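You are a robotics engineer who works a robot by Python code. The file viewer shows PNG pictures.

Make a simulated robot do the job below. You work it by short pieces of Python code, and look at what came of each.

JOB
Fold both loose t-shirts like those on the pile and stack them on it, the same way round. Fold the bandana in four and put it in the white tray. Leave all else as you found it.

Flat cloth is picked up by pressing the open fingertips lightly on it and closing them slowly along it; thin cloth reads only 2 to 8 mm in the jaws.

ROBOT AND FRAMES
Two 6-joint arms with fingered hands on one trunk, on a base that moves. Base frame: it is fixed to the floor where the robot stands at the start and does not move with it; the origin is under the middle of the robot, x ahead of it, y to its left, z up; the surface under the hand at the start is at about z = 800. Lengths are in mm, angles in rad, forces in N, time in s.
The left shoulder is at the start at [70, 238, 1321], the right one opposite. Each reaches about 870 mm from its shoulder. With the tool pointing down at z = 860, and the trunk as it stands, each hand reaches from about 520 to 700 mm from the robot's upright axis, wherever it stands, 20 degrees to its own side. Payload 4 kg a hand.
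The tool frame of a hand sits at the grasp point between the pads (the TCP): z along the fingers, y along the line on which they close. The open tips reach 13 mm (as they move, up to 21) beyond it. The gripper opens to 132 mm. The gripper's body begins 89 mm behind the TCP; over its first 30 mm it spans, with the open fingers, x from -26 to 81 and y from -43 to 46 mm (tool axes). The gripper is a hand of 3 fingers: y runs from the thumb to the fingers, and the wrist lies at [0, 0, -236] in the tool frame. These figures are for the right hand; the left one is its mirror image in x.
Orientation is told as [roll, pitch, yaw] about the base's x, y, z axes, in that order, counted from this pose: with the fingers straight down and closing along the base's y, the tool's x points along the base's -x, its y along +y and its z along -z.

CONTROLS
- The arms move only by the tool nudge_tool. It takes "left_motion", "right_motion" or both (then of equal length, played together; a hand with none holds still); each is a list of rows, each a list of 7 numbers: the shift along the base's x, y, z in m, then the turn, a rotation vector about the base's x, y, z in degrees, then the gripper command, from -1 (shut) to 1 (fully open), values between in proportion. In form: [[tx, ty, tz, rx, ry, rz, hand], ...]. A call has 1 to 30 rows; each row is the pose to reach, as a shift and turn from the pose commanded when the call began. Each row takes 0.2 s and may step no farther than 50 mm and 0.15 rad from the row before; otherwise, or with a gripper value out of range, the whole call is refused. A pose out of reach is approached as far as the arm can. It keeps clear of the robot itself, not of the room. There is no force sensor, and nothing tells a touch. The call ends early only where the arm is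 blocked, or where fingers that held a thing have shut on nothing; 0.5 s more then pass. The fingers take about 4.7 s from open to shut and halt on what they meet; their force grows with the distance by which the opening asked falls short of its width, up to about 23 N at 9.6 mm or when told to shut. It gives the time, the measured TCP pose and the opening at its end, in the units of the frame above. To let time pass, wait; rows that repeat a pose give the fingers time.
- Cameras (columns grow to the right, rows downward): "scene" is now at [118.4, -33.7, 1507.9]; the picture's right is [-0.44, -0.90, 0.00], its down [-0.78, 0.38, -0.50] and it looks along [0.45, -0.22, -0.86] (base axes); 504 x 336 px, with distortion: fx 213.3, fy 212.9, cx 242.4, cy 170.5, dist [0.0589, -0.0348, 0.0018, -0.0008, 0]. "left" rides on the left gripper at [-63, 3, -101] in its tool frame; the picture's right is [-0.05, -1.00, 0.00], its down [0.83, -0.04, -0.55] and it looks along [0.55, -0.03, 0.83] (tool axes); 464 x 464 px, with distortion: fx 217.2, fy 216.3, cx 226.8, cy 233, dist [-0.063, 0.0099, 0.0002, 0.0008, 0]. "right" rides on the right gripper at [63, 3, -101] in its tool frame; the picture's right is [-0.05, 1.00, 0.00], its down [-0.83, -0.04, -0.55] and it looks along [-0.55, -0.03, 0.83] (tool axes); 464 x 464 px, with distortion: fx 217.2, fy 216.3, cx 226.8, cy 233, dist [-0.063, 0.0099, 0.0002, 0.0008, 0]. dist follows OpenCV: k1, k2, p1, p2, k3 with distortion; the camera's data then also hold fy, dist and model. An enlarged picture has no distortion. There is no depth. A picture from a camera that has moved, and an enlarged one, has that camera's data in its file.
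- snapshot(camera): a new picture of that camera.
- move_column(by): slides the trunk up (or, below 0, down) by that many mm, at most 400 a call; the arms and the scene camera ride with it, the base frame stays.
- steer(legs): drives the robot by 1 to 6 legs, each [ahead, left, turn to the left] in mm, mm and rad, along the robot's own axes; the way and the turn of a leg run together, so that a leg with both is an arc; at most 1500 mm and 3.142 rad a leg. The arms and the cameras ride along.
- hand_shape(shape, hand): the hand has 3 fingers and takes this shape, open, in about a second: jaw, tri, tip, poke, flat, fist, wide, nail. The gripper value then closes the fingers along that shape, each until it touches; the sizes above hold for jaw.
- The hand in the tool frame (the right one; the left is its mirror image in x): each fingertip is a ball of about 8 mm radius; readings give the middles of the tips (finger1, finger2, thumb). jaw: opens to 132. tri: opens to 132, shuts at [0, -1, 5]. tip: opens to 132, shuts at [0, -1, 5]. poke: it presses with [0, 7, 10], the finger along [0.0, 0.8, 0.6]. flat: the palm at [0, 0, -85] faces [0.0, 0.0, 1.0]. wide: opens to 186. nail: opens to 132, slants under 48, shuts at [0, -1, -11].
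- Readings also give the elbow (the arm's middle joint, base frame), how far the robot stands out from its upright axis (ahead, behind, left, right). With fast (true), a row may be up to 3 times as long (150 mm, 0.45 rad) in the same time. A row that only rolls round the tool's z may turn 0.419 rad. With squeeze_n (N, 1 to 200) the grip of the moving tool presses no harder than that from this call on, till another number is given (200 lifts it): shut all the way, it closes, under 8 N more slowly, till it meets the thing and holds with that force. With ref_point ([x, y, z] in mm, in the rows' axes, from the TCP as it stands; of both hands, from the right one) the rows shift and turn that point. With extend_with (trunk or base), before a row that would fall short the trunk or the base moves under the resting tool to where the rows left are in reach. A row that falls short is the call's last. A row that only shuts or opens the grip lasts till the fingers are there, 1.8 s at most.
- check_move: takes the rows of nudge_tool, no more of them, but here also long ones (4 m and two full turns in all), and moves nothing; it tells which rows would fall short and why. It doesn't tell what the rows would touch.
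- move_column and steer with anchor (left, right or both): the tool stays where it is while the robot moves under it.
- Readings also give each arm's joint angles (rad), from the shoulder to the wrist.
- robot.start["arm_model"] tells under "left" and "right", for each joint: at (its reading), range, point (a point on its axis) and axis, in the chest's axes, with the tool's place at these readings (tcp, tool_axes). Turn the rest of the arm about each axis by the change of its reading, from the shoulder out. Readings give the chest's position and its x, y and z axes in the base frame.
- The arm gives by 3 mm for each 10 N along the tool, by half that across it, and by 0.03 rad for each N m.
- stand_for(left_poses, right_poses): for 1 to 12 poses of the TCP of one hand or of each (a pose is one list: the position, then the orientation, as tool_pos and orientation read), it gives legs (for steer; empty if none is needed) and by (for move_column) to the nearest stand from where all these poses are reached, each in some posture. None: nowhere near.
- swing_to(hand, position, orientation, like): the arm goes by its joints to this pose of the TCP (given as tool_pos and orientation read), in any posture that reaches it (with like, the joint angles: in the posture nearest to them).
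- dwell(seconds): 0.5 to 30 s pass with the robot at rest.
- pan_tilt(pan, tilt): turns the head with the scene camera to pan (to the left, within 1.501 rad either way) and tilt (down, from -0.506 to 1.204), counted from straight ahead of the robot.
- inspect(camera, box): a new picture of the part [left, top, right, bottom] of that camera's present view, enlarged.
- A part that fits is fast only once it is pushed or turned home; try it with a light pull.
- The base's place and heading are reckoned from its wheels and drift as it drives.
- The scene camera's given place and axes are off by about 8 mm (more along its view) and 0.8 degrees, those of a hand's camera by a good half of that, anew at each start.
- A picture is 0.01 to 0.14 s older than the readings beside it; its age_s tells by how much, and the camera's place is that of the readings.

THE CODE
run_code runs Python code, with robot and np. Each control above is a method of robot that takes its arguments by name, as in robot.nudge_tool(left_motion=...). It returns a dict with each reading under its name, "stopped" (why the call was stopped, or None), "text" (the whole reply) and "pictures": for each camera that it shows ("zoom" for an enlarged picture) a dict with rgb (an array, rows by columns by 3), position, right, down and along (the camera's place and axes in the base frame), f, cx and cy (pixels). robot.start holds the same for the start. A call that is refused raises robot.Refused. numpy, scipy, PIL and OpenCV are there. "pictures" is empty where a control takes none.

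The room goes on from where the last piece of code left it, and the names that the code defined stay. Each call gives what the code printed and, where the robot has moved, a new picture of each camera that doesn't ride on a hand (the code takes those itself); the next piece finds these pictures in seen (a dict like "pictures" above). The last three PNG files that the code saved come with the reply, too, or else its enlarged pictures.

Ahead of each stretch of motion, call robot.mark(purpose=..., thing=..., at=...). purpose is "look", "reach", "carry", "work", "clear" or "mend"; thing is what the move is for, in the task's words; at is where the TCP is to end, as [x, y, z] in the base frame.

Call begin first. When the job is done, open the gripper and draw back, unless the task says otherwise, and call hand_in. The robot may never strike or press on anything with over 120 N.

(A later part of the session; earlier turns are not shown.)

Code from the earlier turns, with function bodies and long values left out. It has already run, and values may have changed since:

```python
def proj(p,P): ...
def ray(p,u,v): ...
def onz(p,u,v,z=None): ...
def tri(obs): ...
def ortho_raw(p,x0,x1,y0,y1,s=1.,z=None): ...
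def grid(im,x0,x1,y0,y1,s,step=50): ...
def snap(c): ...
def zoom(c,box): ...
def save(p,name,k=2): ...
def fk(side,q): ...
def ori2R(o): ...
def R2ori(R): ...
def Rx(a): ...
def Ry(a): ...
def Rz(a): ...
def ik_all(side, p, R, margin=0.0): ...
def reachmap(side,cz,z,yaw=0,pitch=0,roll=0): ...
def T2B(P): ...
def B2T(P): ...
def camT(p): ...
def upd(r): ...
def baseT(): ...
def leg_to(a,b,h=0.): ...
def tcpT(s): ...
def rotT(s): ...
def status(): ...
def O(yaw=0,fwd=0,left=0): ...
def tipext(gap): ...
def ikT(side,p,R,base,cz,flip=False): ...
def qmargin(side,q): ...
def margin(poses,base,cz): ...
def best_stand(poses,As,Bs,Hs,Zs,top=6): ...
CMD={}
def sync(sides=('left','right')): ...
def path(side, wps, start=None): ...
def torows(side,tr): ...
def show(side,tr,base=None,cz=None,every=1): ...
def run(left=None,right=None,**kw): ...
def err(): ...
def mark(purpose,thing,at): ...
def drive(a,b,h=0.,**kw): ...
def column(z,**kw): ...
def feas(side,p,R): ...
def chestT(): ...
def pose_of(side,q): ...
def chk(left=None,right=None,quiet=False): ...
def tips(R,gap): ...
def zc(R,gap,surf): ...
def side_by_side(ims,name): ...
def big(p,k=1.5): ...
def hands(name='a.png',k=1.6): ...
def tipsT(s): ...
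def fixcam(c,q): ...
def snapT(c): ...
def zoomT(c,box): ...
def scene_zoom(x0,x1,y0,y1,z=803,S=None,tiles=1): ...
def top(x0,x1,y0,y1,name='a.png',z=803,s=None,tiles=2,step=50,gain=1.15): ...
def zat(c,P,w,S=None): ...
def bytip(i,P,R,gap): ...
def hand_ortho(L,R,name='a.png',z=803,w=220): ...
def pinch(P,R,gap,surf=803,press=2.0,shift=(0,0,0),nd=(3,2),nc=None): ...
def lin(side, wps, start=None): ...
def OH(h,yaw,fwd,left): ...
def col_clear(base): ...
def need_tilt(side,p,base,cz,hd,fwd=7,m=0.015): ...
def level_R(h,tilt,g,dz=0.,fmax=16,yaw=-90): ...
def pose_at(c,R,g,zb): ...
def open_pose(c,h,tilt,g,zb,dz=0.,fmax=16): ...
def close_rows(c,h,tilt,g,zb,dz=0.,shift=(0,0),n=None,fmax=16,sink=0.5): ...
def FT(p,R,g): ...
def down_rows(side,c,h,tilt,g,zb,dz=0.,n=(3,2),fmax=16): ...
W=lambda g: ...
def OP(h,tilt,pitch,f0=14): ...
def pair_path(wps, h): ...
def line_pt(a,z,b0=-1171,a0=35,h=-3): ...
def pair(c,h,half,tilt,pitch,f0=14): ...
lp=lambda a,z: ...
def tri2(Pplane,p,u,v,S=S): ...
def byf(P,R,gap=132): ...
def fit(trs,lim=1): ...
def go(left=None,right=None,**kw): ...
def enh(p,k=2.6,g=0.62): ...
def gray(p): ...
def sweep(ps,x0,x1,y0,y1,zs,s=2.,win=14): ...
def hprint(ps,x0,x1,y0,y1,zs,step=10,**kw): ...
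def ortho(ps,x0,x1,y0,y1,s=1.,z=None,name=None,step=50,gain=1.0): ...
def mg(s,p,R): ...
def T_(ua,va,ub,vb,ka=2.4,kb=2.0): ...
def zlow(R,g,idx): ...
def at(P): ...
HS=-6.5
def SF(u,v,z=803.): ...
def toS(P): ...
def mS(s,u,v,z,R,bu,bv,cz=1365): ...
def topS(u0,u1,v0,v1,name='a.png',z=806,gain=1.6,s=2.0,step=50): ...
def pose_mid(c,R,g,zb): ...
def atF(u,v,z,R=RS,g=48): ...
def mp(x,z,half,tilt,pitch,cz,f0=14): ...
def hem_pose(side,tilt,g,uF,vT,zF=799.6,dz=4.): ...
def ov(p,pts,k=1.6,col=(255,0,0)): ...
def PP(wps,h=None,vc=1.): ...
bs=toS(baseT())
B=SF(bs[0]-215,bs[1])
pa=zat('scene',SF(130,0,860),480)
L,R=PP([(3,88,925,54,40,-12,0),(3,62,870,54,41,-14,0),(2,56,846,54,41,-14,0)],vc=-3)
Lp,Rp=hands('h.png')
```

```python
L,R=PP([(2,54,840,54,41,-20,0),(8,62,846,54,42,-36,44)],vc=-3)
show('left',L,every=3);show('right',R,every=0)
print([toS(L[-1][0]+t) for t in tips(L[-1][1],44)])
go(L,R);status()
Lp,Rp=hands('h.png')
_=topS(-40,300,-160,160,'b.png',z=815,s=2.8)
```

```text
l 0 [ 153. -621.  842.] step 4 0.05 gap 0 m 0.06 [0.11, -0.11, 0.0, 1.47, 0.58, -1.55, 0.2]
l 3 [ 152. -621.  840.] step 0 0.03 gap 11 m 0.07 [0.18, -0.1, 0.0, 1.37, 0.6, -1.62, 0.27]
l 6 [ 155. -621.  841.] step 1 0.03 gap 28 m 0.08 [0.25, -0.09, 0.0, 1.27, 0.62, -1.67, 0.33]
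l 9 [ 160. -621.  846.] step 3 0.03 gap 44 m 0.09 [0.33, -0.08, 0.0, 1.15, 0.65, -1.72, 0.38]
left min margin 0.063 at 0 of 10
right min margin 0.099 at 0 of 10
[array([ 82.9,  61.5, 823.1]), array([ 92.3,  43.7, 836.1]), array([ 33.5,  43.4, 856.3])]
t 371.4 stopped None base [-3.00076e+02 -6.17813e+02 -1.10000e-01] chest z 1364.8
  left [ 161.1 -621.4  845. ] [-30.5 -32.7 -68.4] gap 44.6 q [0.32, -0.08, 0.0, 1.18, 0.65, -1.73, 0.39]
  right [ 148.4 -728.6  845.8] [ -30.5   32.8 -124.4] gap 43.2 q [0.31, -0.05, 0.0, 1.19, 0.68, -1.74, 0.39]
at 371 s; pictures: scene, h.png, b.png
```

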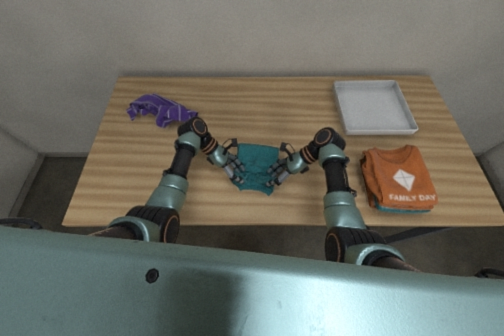

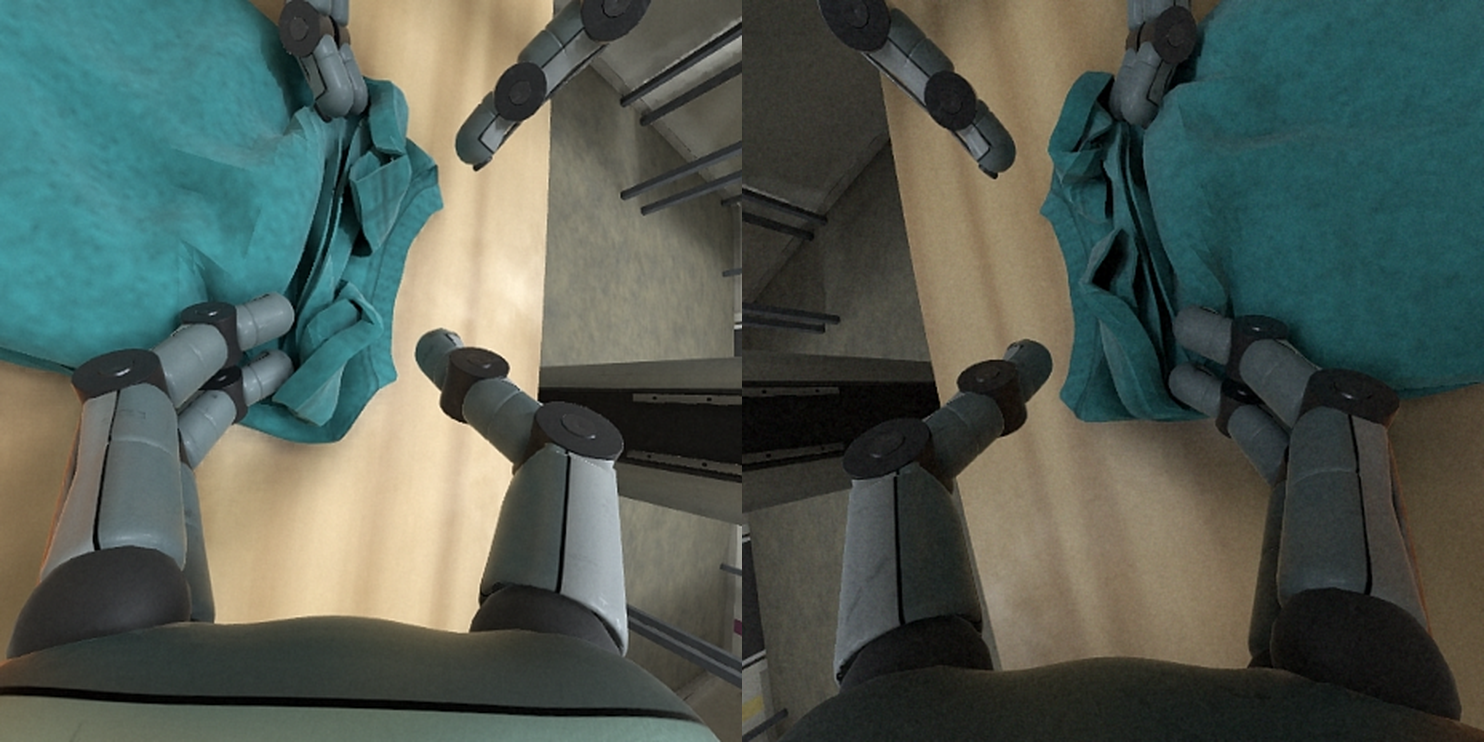

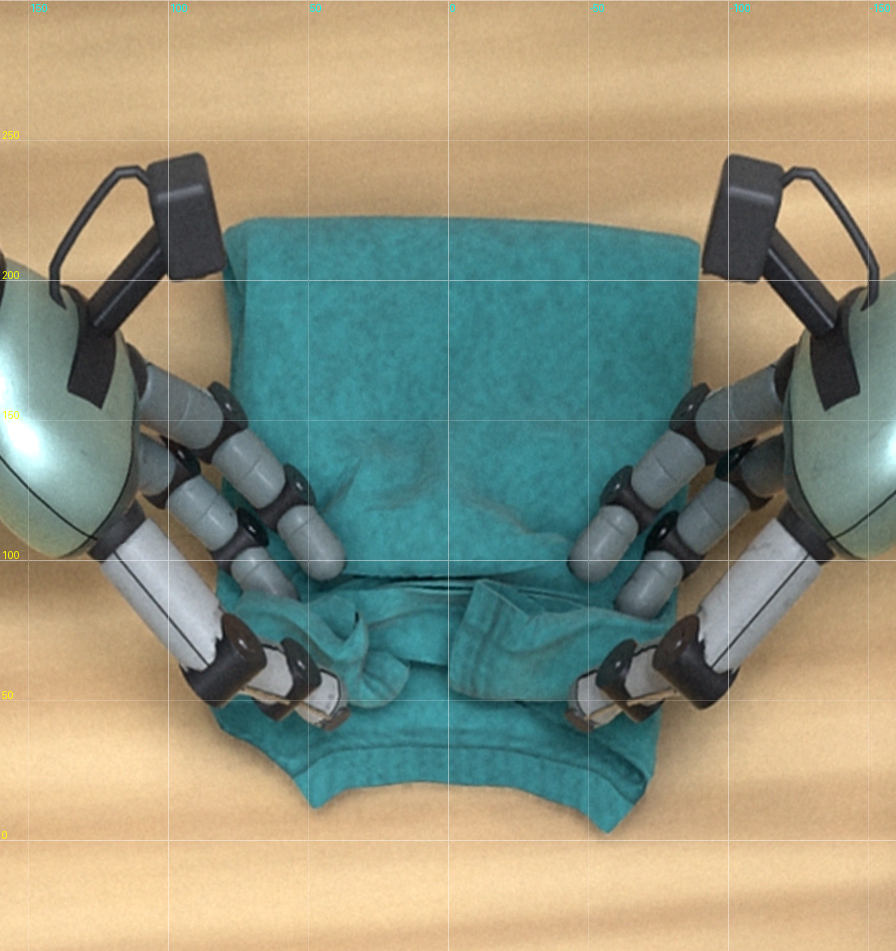

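```python
mark('work','teal t-shirt: smooth the hem out',SF(-15,-57,846))
L,R=PP([(7,-12,846,54,42,-34,44),(2,-16,878,54,42,-34,44)],vc=-3)
show('left',L,every=0);show('right',R,every=0)
go(L,R);status()
Lp,Rp=hands('h.png')
_=topS(-80,260,-160,160,'b.png',z=815,s=2.8)
```

```text
left min margin 0.056 at 8 of 9
right min margin 0.097 at 8 of 9
t 373.7 stopped None base [-3.00076e+02 -6.17813e+02 -1.10000e-01] chest z 1364.8
  left [  83.8 -612.4  876.6] [-28.2 -33.8 -69.6] gap 44.3 q [0.03, -0.11, 0.0, 1.65, 0.63, -1.86, 0.46]
  right [  70.3 -719.6  878.2] [ -28.3   33.7 -123.4] gap 43.6 q [0.02, -0.07, 0.0, 1.66, 0.67, -1.86, 0.47]
at 374 s; pictures: scene, h.png, b.png
```

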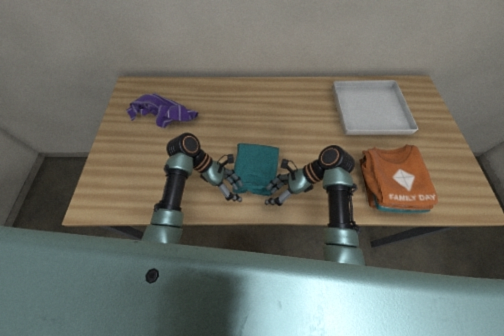

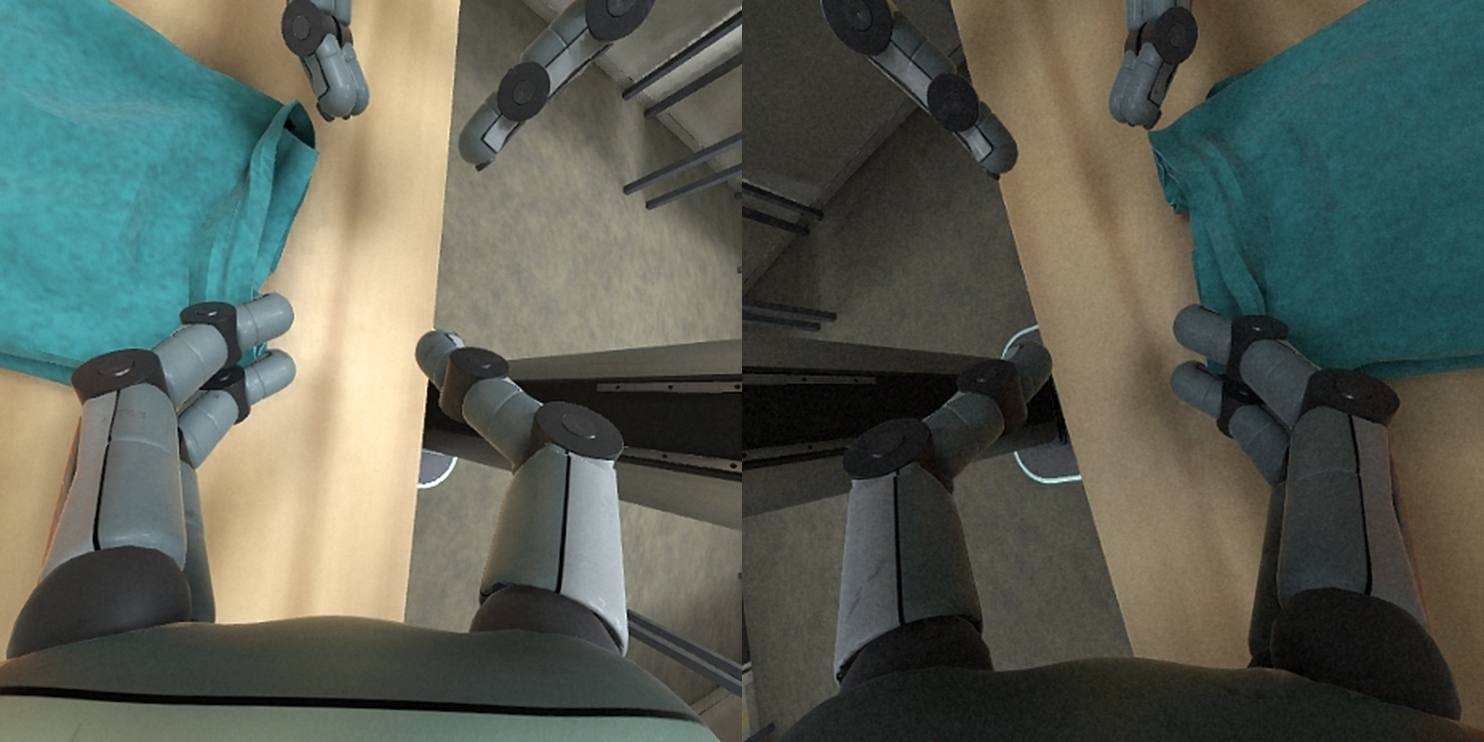

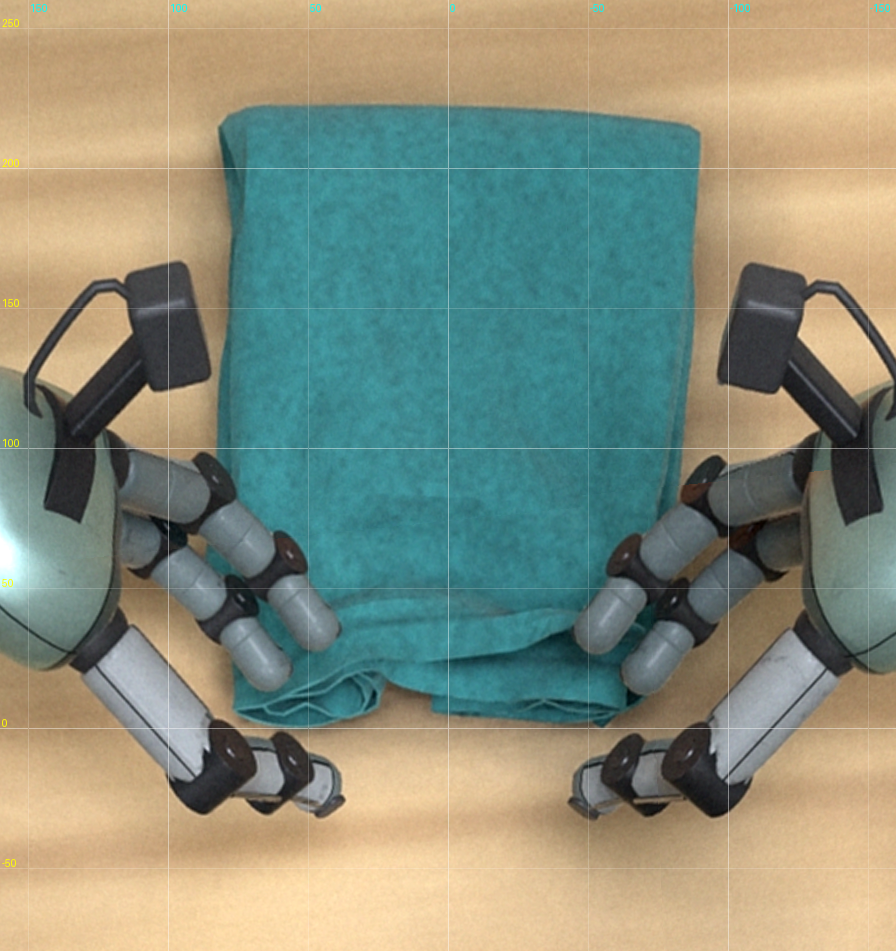

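```python
pa=zat('scene',SF(25,-3,820),220);enh(pa,2.4,0.9).save('a.png')
def mp(x,z,half,tilt,pitch,cz,f0=14):
    return min(round(float(qmargin(s,ikT(s,p,R,(0,0,0),cz))),2) for s,p,R in pair((x,0,z),0,half,tilt,pitch,f0))
cz=1365
print('press',[(x,t,pi,mp(x,826,45,t,pi,cz,0)) for x in (470,540,600,640) for t in (35,40) for pi in (0,15)])
print('T',[(x,t,pi,mp(x,808,55,t,pi,cz,0)) for x in (380,420,460,500) for t in (35,45) for pi in (80,90)])
print('hang',[(cz,x,z,t,mp(x,z,55,t,0,cz,0)) for cz in (1365,1490) for x in (450,520) for z in (1050,1130) for t in (45,52)])
print('lay',[(cz,x,t,pi,mp(x,915,55,t,pi,cz,0)) for cz in (1400,1490) for x in (380,450,520) for t in (45,) for pi in (-45,-30,-15)])
```

```text
press [(470, 35, 0, 0.03), (470, 35, 15, 0.01), (470, 40, 0, 0.07), (470, 40, 15, 0.06), (540, 35, 0, 0.06), (540, 35, 15, 0.04), (540, 40, 0, 0.09), (540, 40, 15, 0.08), (600, 35, 0, -0.05), (600, 35, 15, 0.06), (600, 40, 0, -1.0), (600, 40, 15, 0.1), (640, 35, 0, -1.0), (640, 35, 15, 0.06), (640, 40, 0, -1.0), (640, 40, 15, -1.0)]
T [(380, 35, 80, 0.06), (380, 35, 90, 0.07), (380, 45, 80, 0.13), (380, 45, 90, 0.14), (420, 35, 80, 0.06), (420, 35, 90, 0.08), (420, 45, 80, 0.14), (420, 45, 90, 0.14), (460, 35, 80, 0.07), (460, 35, 90, 0.08), (460, 45, 80, 0.14), (460, 45, 90, 0.14), (500, 35, 80, 0.07), (500, 35, 90, 0.08), (500, 45, 80, 0.14), (500, 45, 90, 0.14)]
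hang [(1365, 450, 1050, 45, 0.01), (1365, 450, 1050, 52, 0.12), (1365, 450, 1130, 45, -0.15), (1365, 450, 1130, 52, -0.01), (1365, 520, 1050, 45, 0.08), (1365, 520, 1050, 52, 0.16), (1365, 520, 1130, 45, -0.06), (1365, 520, 1130, 52, 0.05), (1490, 450, 1050, 45, 0.12), (1490, 450, 1050, 52, 0.18), (1490, 450, 1130, 45, 0.1), (1490, 450, 1130, 52, 0.18), (1490, 520, 1050, 45, 0.13), (1490, 520, 1050, 52, 0.18), (1490, 520, 1130, 45, 0.12), (1490, 520, 1130, 52, 0.18)]
lay [(1400, 380, 45, -45, 0.0), (1400, 380, 45, -30, 0.08), (1400, 380, 45, -15, 0.12), (1400, 450, 45, -45, 0.12), (1400, 450, 45, -30, 0.14), (1400, 450, 45, -15, 0.13), (1400, 520, 45, -45, -1.0), (1400, 520, 45, -30, 0.01), (1400, 520, 45, -15, 0.14), (1490, 380, 45, -45, 0.12), (1490, 380, 45, -30, 0.14), (1490, 380, 45, -15, 0.13), (1490, 450, 45, -45, -1.0), (1490, 450, 45, -30, 0.03), (1490, 450, 45, -15, 0.14), (1490, 520, 45, -45, -1.0), (1490, 520, 45, -30, -1.0), (1490, 520, 45, -15, -1.0)]
at 374 s; pictures: a.png
```

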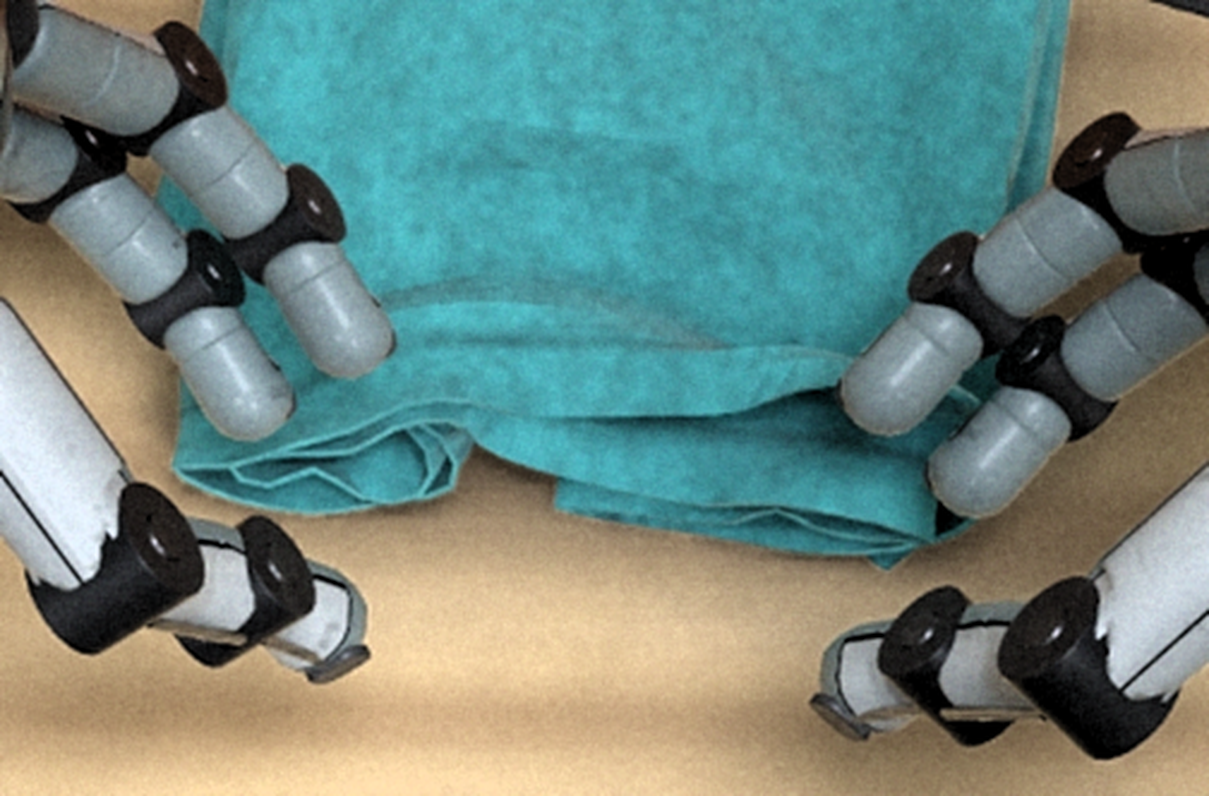

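```python
mark('reach','folded teal t-shirt',SF(85,-50,830))
drive(-405,-684,0);status()
ps=top(40,360,-820,-540,'a.png',z=815,gain=1.6)
```

```text
t 375.5 stopped None base [-4.05514e+02 -6.85392e+02  2.00000e-03] chest z 1364.8
  left [ -27.  -637.8  877. ] [-28.2 -33.8 -63.3] gap 44.3 q [0.03, -0.11, 0.0, 1.65, 0.63, -1.86, 0.46]
  right [ -28.1 -746.4  877.9] [ -28.3   33.7 -117.1] gap 43.6 q [0.03, -0.07, 0.0, 1.66, 0.67, -1.86, 0.47]
at 376 s; pictures: scene, a.png
```

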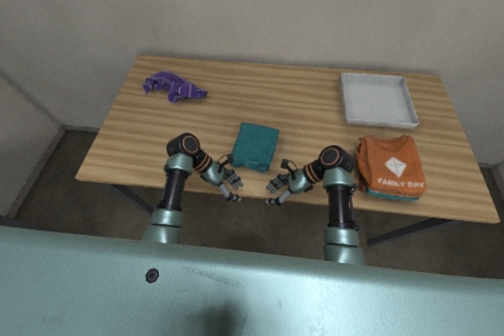

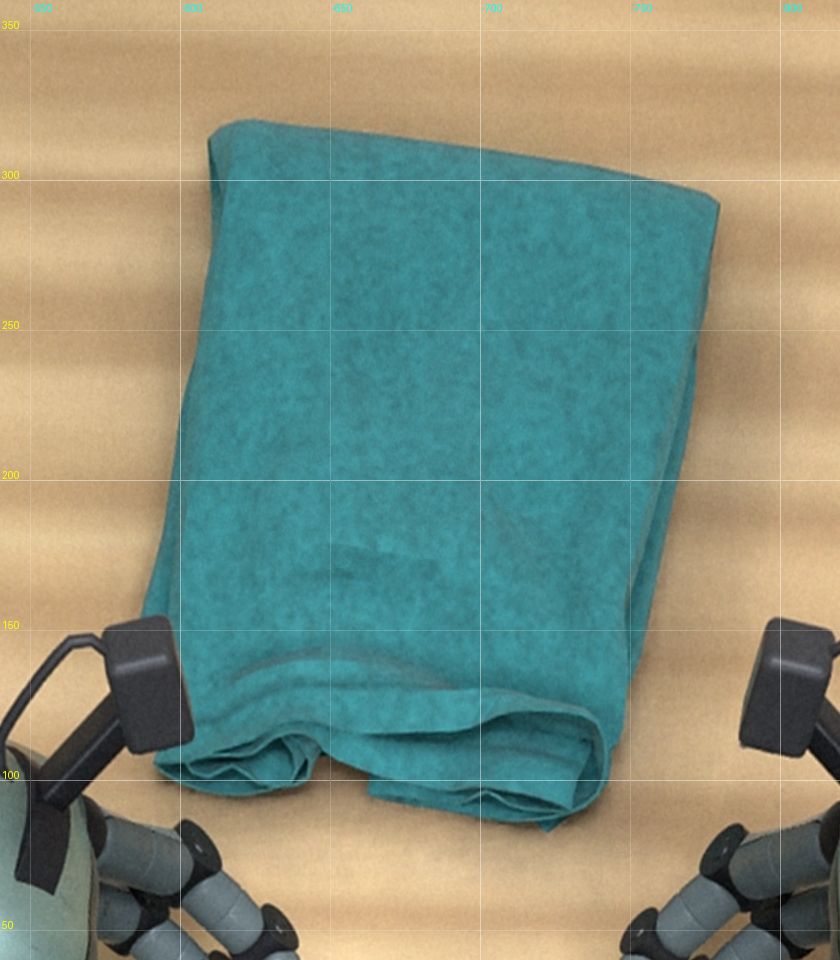

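```python
def press_pair(c,h,half,tilt,g,zb):
    out=[]
    for sg in (1,-1):
        R=level_R(h,-sg*tilt,g,0,25);cc=np.array([c[0],c[1],0])+Rz(np.radians(h))@np.array([0,sg*half,0])
        out.append((pose_at(cc,R,g,zb),R,g))
    return out
(l0,r0)=press_pair((178,-678),-8,50,36,36,814)
L=path('left',[(6,l0[0]+[-25,0,42],l0[1],36),(2,l0[0]+[0,0,16],l0[1],36)]);L+=lin('left',[(3,l0[0],l0[1],36)],L[-1])
R=path('right',[(6,r0[0]+[-25,0,42],r0[1],36),(2,r0[0]+[0,0,16],r0[1],36)]);R+=lin('right',[(3,r0[0],r0[1],36)],R[-1])
show('left',L,every=0);show('right',R,every=0)
go(L,R);status();err()
```

```text
left min margin 0.063 at 0 of 11
right min margin 0.001 at 5 of 11
right hand would fall short: row 6 (row 6: the arm would meet the robot's body; short by 7.0 mm and 0.035 rad; another posture of the arm reaches the last pose; with extend_with the robot looks for a place from which the rows are in reach)
Traceback (most recent call last):
  File "code153", line 11, in <module>
    go(L,R);status();err()
    ~~^^^^^
  File "code68", line 18, in go
    assert chk(trs.get('left'),trs.get('right'),True),'not in reach'
           ~~~^^^^^^^^^^^^^^^^^^^^^^^^^^^^^^^^^^^^^^^
AssertionError: not in reach
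at 376 s; pictures: scene
```

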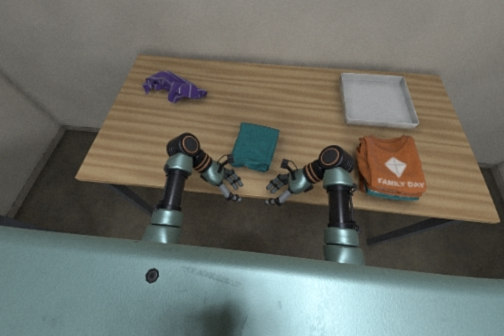

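```python
(l0,r0)=press_pair((178,-678),-8,50,41,36,814)
L=path('left',[(6,l0[0]+[-25,0,42],l0[1],36),(2,l0[0]+[0,0,16],l0[1],36)]);L+=lin('left',[(3,l0[0],l0[1],36)],L[-1])
R=path('right',[(6,r0[0]+[-25,0,42],r0[1],36),(2,r0[0]+[0,0,16],r0[1],36)]);R+=lin('right',[(3,r0[0],r0[1],36)],R[-1])
show('left',L,every=0);show('right',R,every=0)
go(L,R);status();err()
```

```text
left min margin 0.071 at 0 of 11
right min margin 0.035 at 5 of 11
t 378.1 stopped None base [-4.05417e+02 -6.85369e+02  2.00000e-03] chest z 1364.8
  left [ 185.3 -630.   829.4] [ 12.6 -41.2 -98.3] gap 36.0 q [0.54, -0.04, 0.0, 0.8, 0.73, -1.26, -0.25]
  right [ 171.6 -725.3  829.3] [ 12.3  40.8 -98. ] gap 36.4 q [0.31, -0.12, 0.0, 1.15, 0.59, -1.15, 0.07]
  left meas-cmd [1.  0.  0.1] tips [[-12.2, 26.1, 4.3], [12.0, 26.2, 5.2], [0.0, -27.6, 3.4]] gap 36.0
  right meas-cmd [ 0.9  0.6 -0. ] tips [[11.4, 25.4, 5.2], [-11.7, 26.0, 4.8], [0.5, -26.7, 4.6]] gap 36.4
at 378 s; pictures: scene
```

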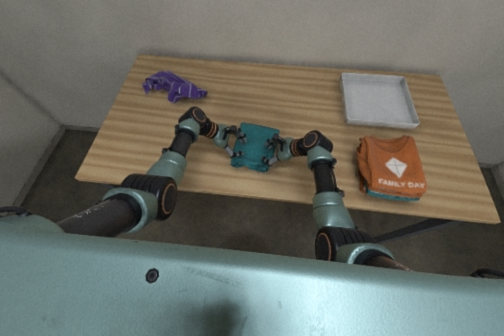

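```python
zb=810
(l0,r0)=press_pair((178,-678),-8,50,41,36,zb)
go(lin('left',[(2,*l0)]),lin('right',[(2,*r0)]));err()
d=[tcpT(s)[2]-CMD[s][0][2] for s in('left','right')];print(d)
if min(d)<0.7:
    zb=808.3;(l0,r0)=press_pair((178,-678),-8,50,41,36,zb)
    go(lin('left',[(1,*l0)]),lin('right',[(1,*r0)]));err()
mark('carry','folded teal t-shirt: slide to the edge',(47,-735,826))
(l1,r1)=press_pair((110,-682),-4,50,41,36,zb)
go(lin('left',[(5,*l1)]),lin('right',[(5,*r1)]));err()
ps=top(-60,300,-820,-540,'a.png',z=815,gain=1.6)
```

```text
left meas-cmd [0.8 0.4 0.5] tips [[-12.2, 26.1, 4.3], [12.0, 26.2, 5.2], [0.0, -27.6, 3.4]] gap 36.4
  right meas-cmd [0.  0.7 0.6] tips [[11.4, 25.4, 5.2], [-11.7, 26.0, 4.8], [0.5, -26.7, 4.6]] gap 36.7
[np.float64(0.46583558900192656), np.float64(0.5658355890019493)]
  left meas-cmd [0.7 0.5 1.1] tips [[-12.2, 26.1, 4.3], [11.7, 26.1, 6.2], [0.0, -27.6, 3.4]] gap 35.3
  right meas-cmd [-0.2  0.7  1.5] tips [[11.4, 25.4, 5.2], [-11.7, 26.0, 4.8], [0.5, -26.7, 4.6]] gap 36.7
  left meas-cmd [-0.3  1.   0.6] tips [[-12.2, 26.1, 4.3], [11.7, 26.5, 5.2], [0.0, -27.6, 3.4]] gap 37.4
  right meas-cmd [0.5 0.3 1.4] tips [[11.4, 25.4, 5.2], [-12.1, 26.0, 6.0], [0.3, -26.6, 5.7]] gap 34.6
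at 382 s; pictures: scene, a.png
```

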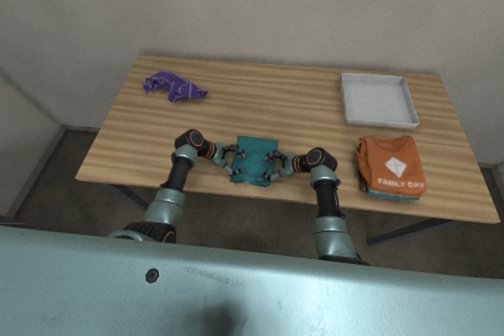

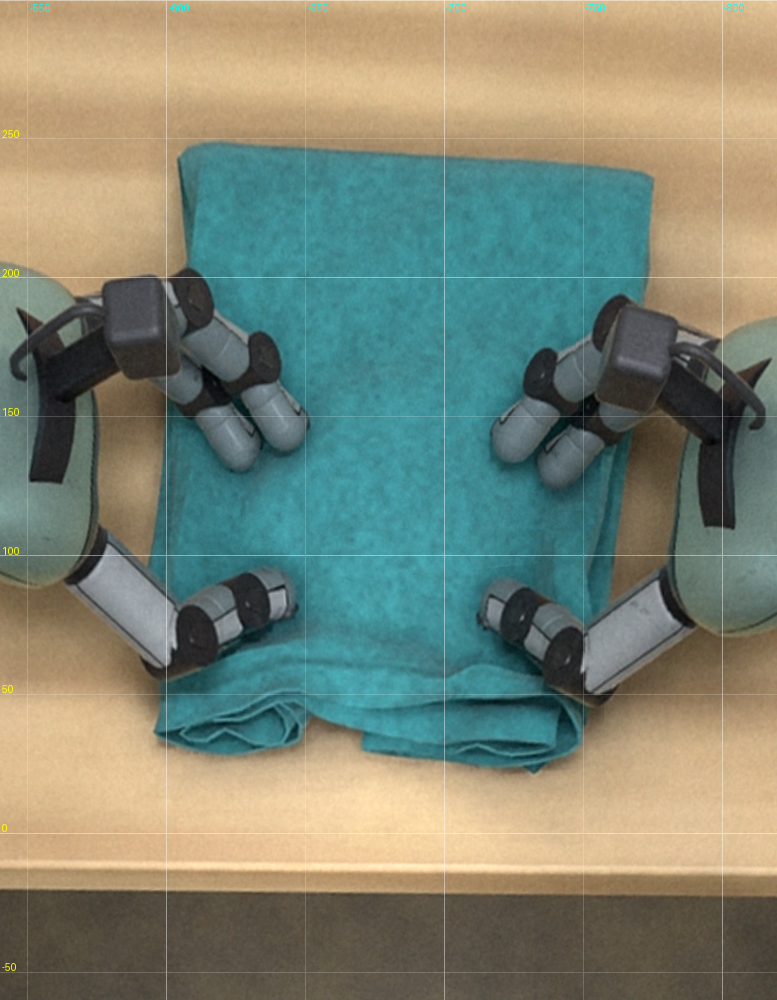

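```python
(l2,r2)=press_pair((38,-685),0.5,50,41,36,zb)
go(lin('left',[(5,*l2)]),lin('right',[(5,*r2)]));err()
mark('reach','folded teal t-shirt: open end',(-22,-738,810))
BC=-683
def PQ(wps,h=0.,f0=0):
    L=[];R=[]
    for n,a,bc,z,half,t,p,g in wps:
        tl,tr=(t,t) if np.isscalar(t) else t
        A,B_=pair((a,bc,z),h,half,(tl,tr),p,f0);L.append((n,A[1],A[2],g));R.append((n,B_[1],B_[2],g))
    return path('left',L),path('right',R)
L,R=PQ([(3,30,BC,872,54,42,20,44),(4,-45,BC,885,62,42,50,60),(6,-95,BC,822,72,40,84,70)])
show('left',L,every=0);show('right',R,every=0)
for l in L: 
    t=l[0]+tips(l[1],l[2]);print(np.round(t[2]),end=' ')
print(chk(L,R))
```

```text
left meas-cmd [0.2 0.4 0.4] tips [[-12.2, 26.1, 4.3], [11.7, 26.5, 5.2], [0.0, -27.6, 3.4]] gap 37.4
  right meas-cmd [0.8 0.6 1.3] tips [[11.4, 25.4, 5.2], [-11.8, 26.0, 4.8], [-0.2, -26.4, 3.9]] gap 36.7
left min margin 0.064 at 0 of 13
right min margin 0.063 at 0 of 13
[  10. -639.  835.] [   6. -635.  851.] [   2. -632.  859.] [ -10. -630.  859.] [ -31. -627.  859.] [ -53. -626.  857.] [ -68. -624.  853.] [ -77. -622.  848.] [ -84. -620.  840.] [ -91. -618.  828.] [ -95. -617.  814.] [ -97. -615.  797.] [ -97. -614.  778.] every row is in reach
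True
at 383 s; pictures: scene
```

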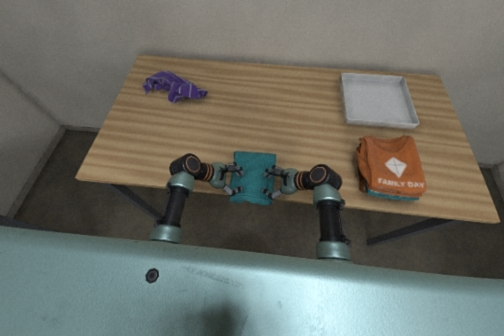

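```python
go(L,R);status()
Lp,Rp=hands('h.png')
pa=zat('scene',(-30,-683,810),330);enh(pa,2.4,0.9).save('a.png')
```

```text
t 387.3 stopped None base [-4.05514e+02 -6.85392e+02  2.00000e-03] chest z 1364.8
  left [ -94.9 -610.8  822.7] [  85.4   -3.9 -129.6] gap 69.1 q [-0.57, -0.03, 0.0, 1.39, 2.17, -0.91, -2.44]
  right [ -94.8 -754.8  821.8] [ 85.4   3.7 -50.2] gap 69.1 q [-0.57, -0.04, 0.0, 1.38, 2.16, -0.91, -2.45]
at 387 s; pictures: scene, h.png, a.png
```

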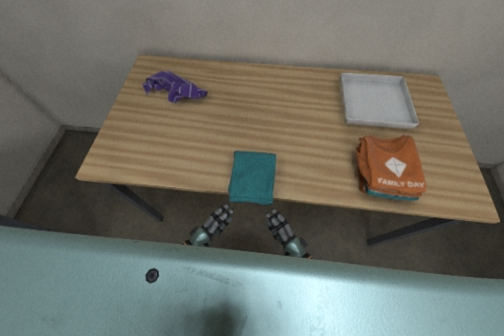

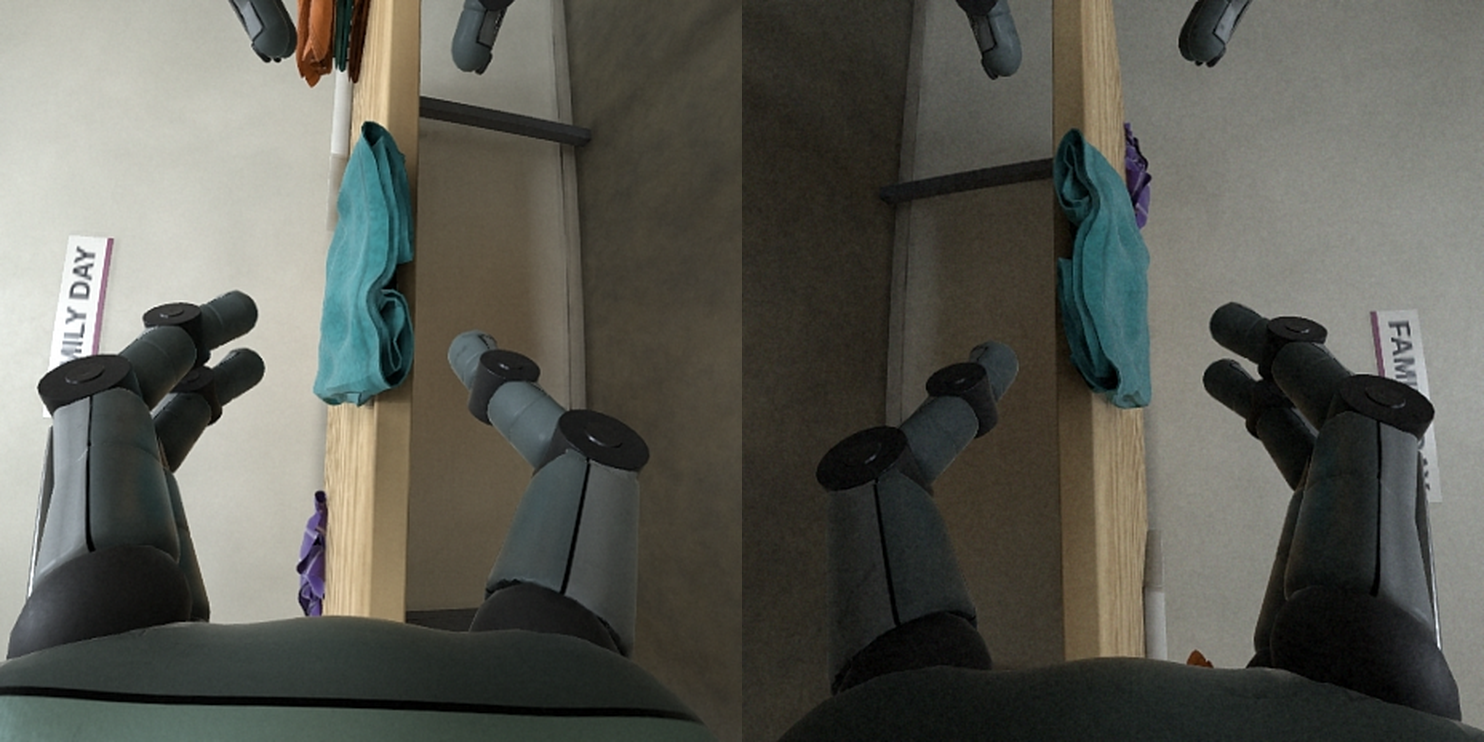

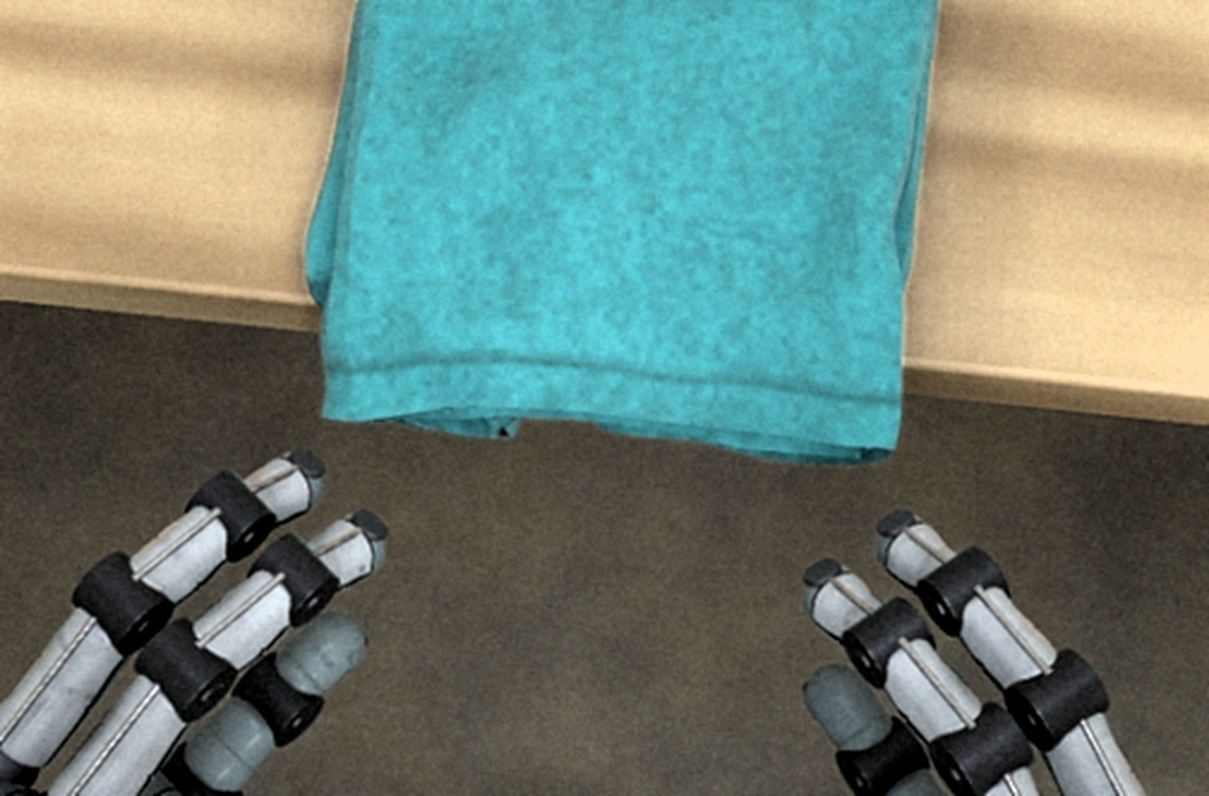

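```python
pL=zat('left',(-25,-680,800),230);pR=zat('right',(-25,-686,800),230)
side_by_side([enh(pL,1.8,0.7).rotate(-90),enh(pR,1.8,0.7).rotate(90)],'b.png')
def TT(pA,uA,vA,kA,pB,uB,vB,kB):
    X,e=tri([(pA,uA/kA,vA/kA),(pB,uB/kB,vB/kB)]);return X.round(1),np.round(e,1)
print('hem L corner',TT(pa,324,417,2.4,Lp,362,405,1.6),TT(pa,324,417,2.4,Rp,1074-742,128,1.6))
print('hem R corner',TT(pa,895,448,2.4,Lp,366,121,1.6),TT(pa,895,448,2.4,Rp,1113-742,403,1.6))
print('R flap tip',TT(Lp,411,262,1.6,Rp,1059-742,258,1.6))
print('edge scene',onz(pa,100/2.4,277/2.4,800),onz(pa,1100/2.4,377/2.4,800))
print('edge hand',onz(Lp,374/1.6,500/1.6,800),onz(Rp,(1097-742)/1.6,500/1.6,800))
```

```text
hem L corner (array([ -43.3, -600.5,  812.3]), array([9.1, 7.6])) (array([ -38. , -606.1,  798.3]), array([2. , 1.6]))
hem R corner (array([ -37.2, -759.2,  816.3]), array([2.5, 2. ])) (array([ -37.6, -763.2,  814.5]), array([4.3, 3.4]))
R flap tip (array([ -23.5, -679.8,  784.9]), array([0.1, 0.1]))
edge scene [  -4.87758339 -537.19229362  800.        ] [  -6.61995897 -817.96314026  800.        ]
edge hand [ -14.4983357  -541.62885051  800.        ] [  -7.82042919 -821.07189517  800.        ]
at 387 s; pictures: b.png
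```

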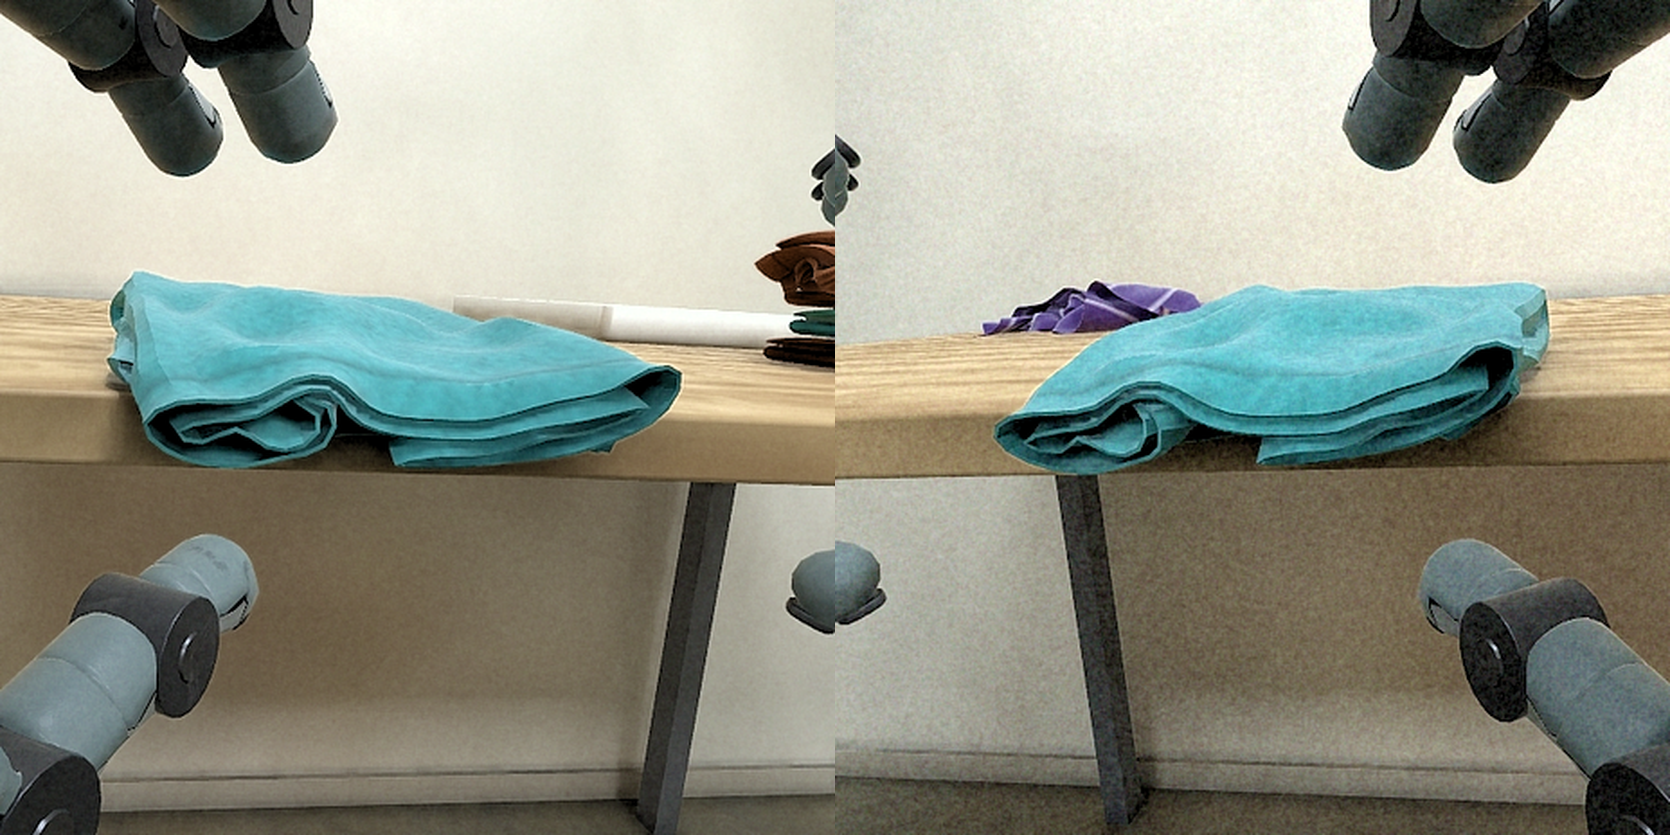

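```python
def TD(xl,yl,xr,yr): return TT(pL,yl,835-xl,1.8,pR,835-yr,xr-835,1.8)
print('R neck pt',TD(610,451,1447,440))
print('R flap tip',TD(395,465,1258,465))
print('L hem corner',TD(143,425,996,430))
print('R hem corner',TD(680,372,1510,352))
print('L bottom',TD(230,466,1080,470))
print('table lower edge',onz(pL,463/1.8,(835-50)/1.8,775),onz(pR,(835-457)/1.8,(1620-835)/1.8,775))
q1=zoomT('left',[228,150,268,260]);q2=zoomT('right',[190,130,230,240])
pa2=zat('left',(-15,-645,790),70);pb2=zat('right',(-15,-645,790),70)
side_by_side([enh(pa2,1.7,0.5).rotate(-90),enh(pb2,1.7,0.5).rotate(90)],'b.png')
```

```text
R neck pt (array([ -35.3, -740.1,  793. ]), array([0.3, 0.3]))
R flap tip (array([ -24.6, -680.4,  784.2]), array([0.1, 0.1]))
L hem corner (array([ -33.2, -604. ,  797.5]), array([3.1, 2.8]))
R hem corner (array([ -35.2, -758.4,  816.7]), array([0.8, 0.9]))
L bottom (array([ -32.5, -628.8,  785.5]), array([1.1, 1. ]))
table lower edge [ 5.53021913e-01 -5.76957613e+02  7.75000000e+02] [   9.27553898 -790.64713276  775.        ]
at 387 s; pictures: b.png
```

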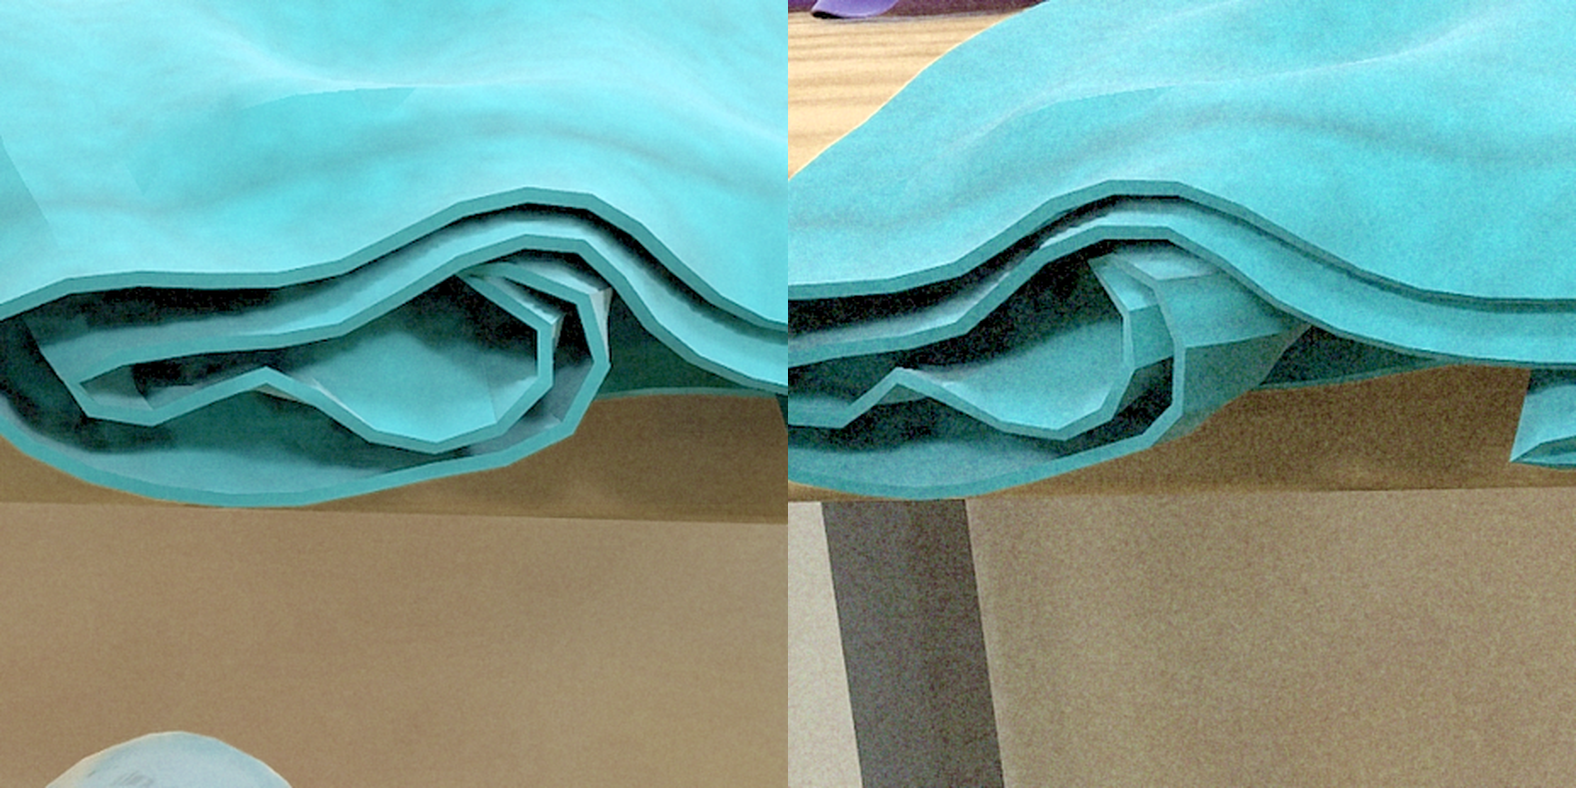

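```python
BC=-689
def grip_wp(n,aF,zF,g,p=90,t=38,half=53.5):
    R=OP(0,t,p,0);F=tips(R,g)[:2].mean(0)
    return (n,aF-F[0],BC,zF-F[2],half,t,p,g)
wps=[grip_wp(4,-30,852,62),grip_wp(3,6,846,60),grip_wp(3,8,818.5,60)]
L,R=PQ(wps)
for l in L[::2]+[L[-1]]: print(np.round(l[0]+tips(l[1],l[2])).tolist())
show('left',L,every=0);show('right',R,every=0)
go(L,R);status();err()
pL=zat('left',(-15,-660,795),200);pR=zat('right',(-15,-710,795),200)
side_by_side([enh(pL,1.6,0.7).rotate(-90),enh(pR,1.6,0.7).rotate(90)],'b.png')
```

```text
[[-64.0, -614.0, 860.0], [-79.0, -633.0, 862.0], [-79.0, -623.0, 776.0]]
[[-35.0, -627.0, 855.0], [-50.0, -646.0, 855.0], [-46.0, -636.0, 774.0]]
[[-8.0, -629.0, 850.0], [-22.0, -648.0, 850.0], [-16.0, -638.0, 772.0]]
[[13.0, -629.0, 846.0], [-1.0, -648.0, 846.0], [5.0, -638.0, 769.0]]
[[15.0, -629.0, 831.0], [0.0, -648.0, 831.0], [7.0, -638.0, 754.0]]
[[15.0, -629.0, 818.0], [1.0, -648.0, 818.0], [7.0, -638.0, 742.0]]
left min margin 0.079 at 3 of 10
right min margin 0.096 at 3 of 10
t 390.3 stopped None base [-4.05417e+02 -6.85369e+02  2.00000e-03] chest z 1364.8
  left [   4.  -635.   780.7] [ 9.010e+01  1.000e-01 -1.281e+02] gap 59.8 q [-0.16, -0.08, 0.0, 0.84, 2.32, -1.02, -2.72]
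  right [   5.  -742.2  779.9] [ 90.1   0.1 -51.7] gap 60.5 q [-0.15, -0.06, 0.0, 0.83, 2.32, -1.03, -2.71]
  left meas-cmd [-0.   0.5  0.2] tips [[-12.2, 37.5, 5.3], [11.5, 37.7, 4.6], [0.1, -38.7, 3.3]] gap 59.8
  right meas-cmd [ 0.9  0.3 -0.6] tips [[11.9, 37.8, 5.5], [-12.6, 37.5, 5.3], [-0.4, -38.3, 3.6]] gap 60.5
at 390 s; pictures: scene, b.png
```

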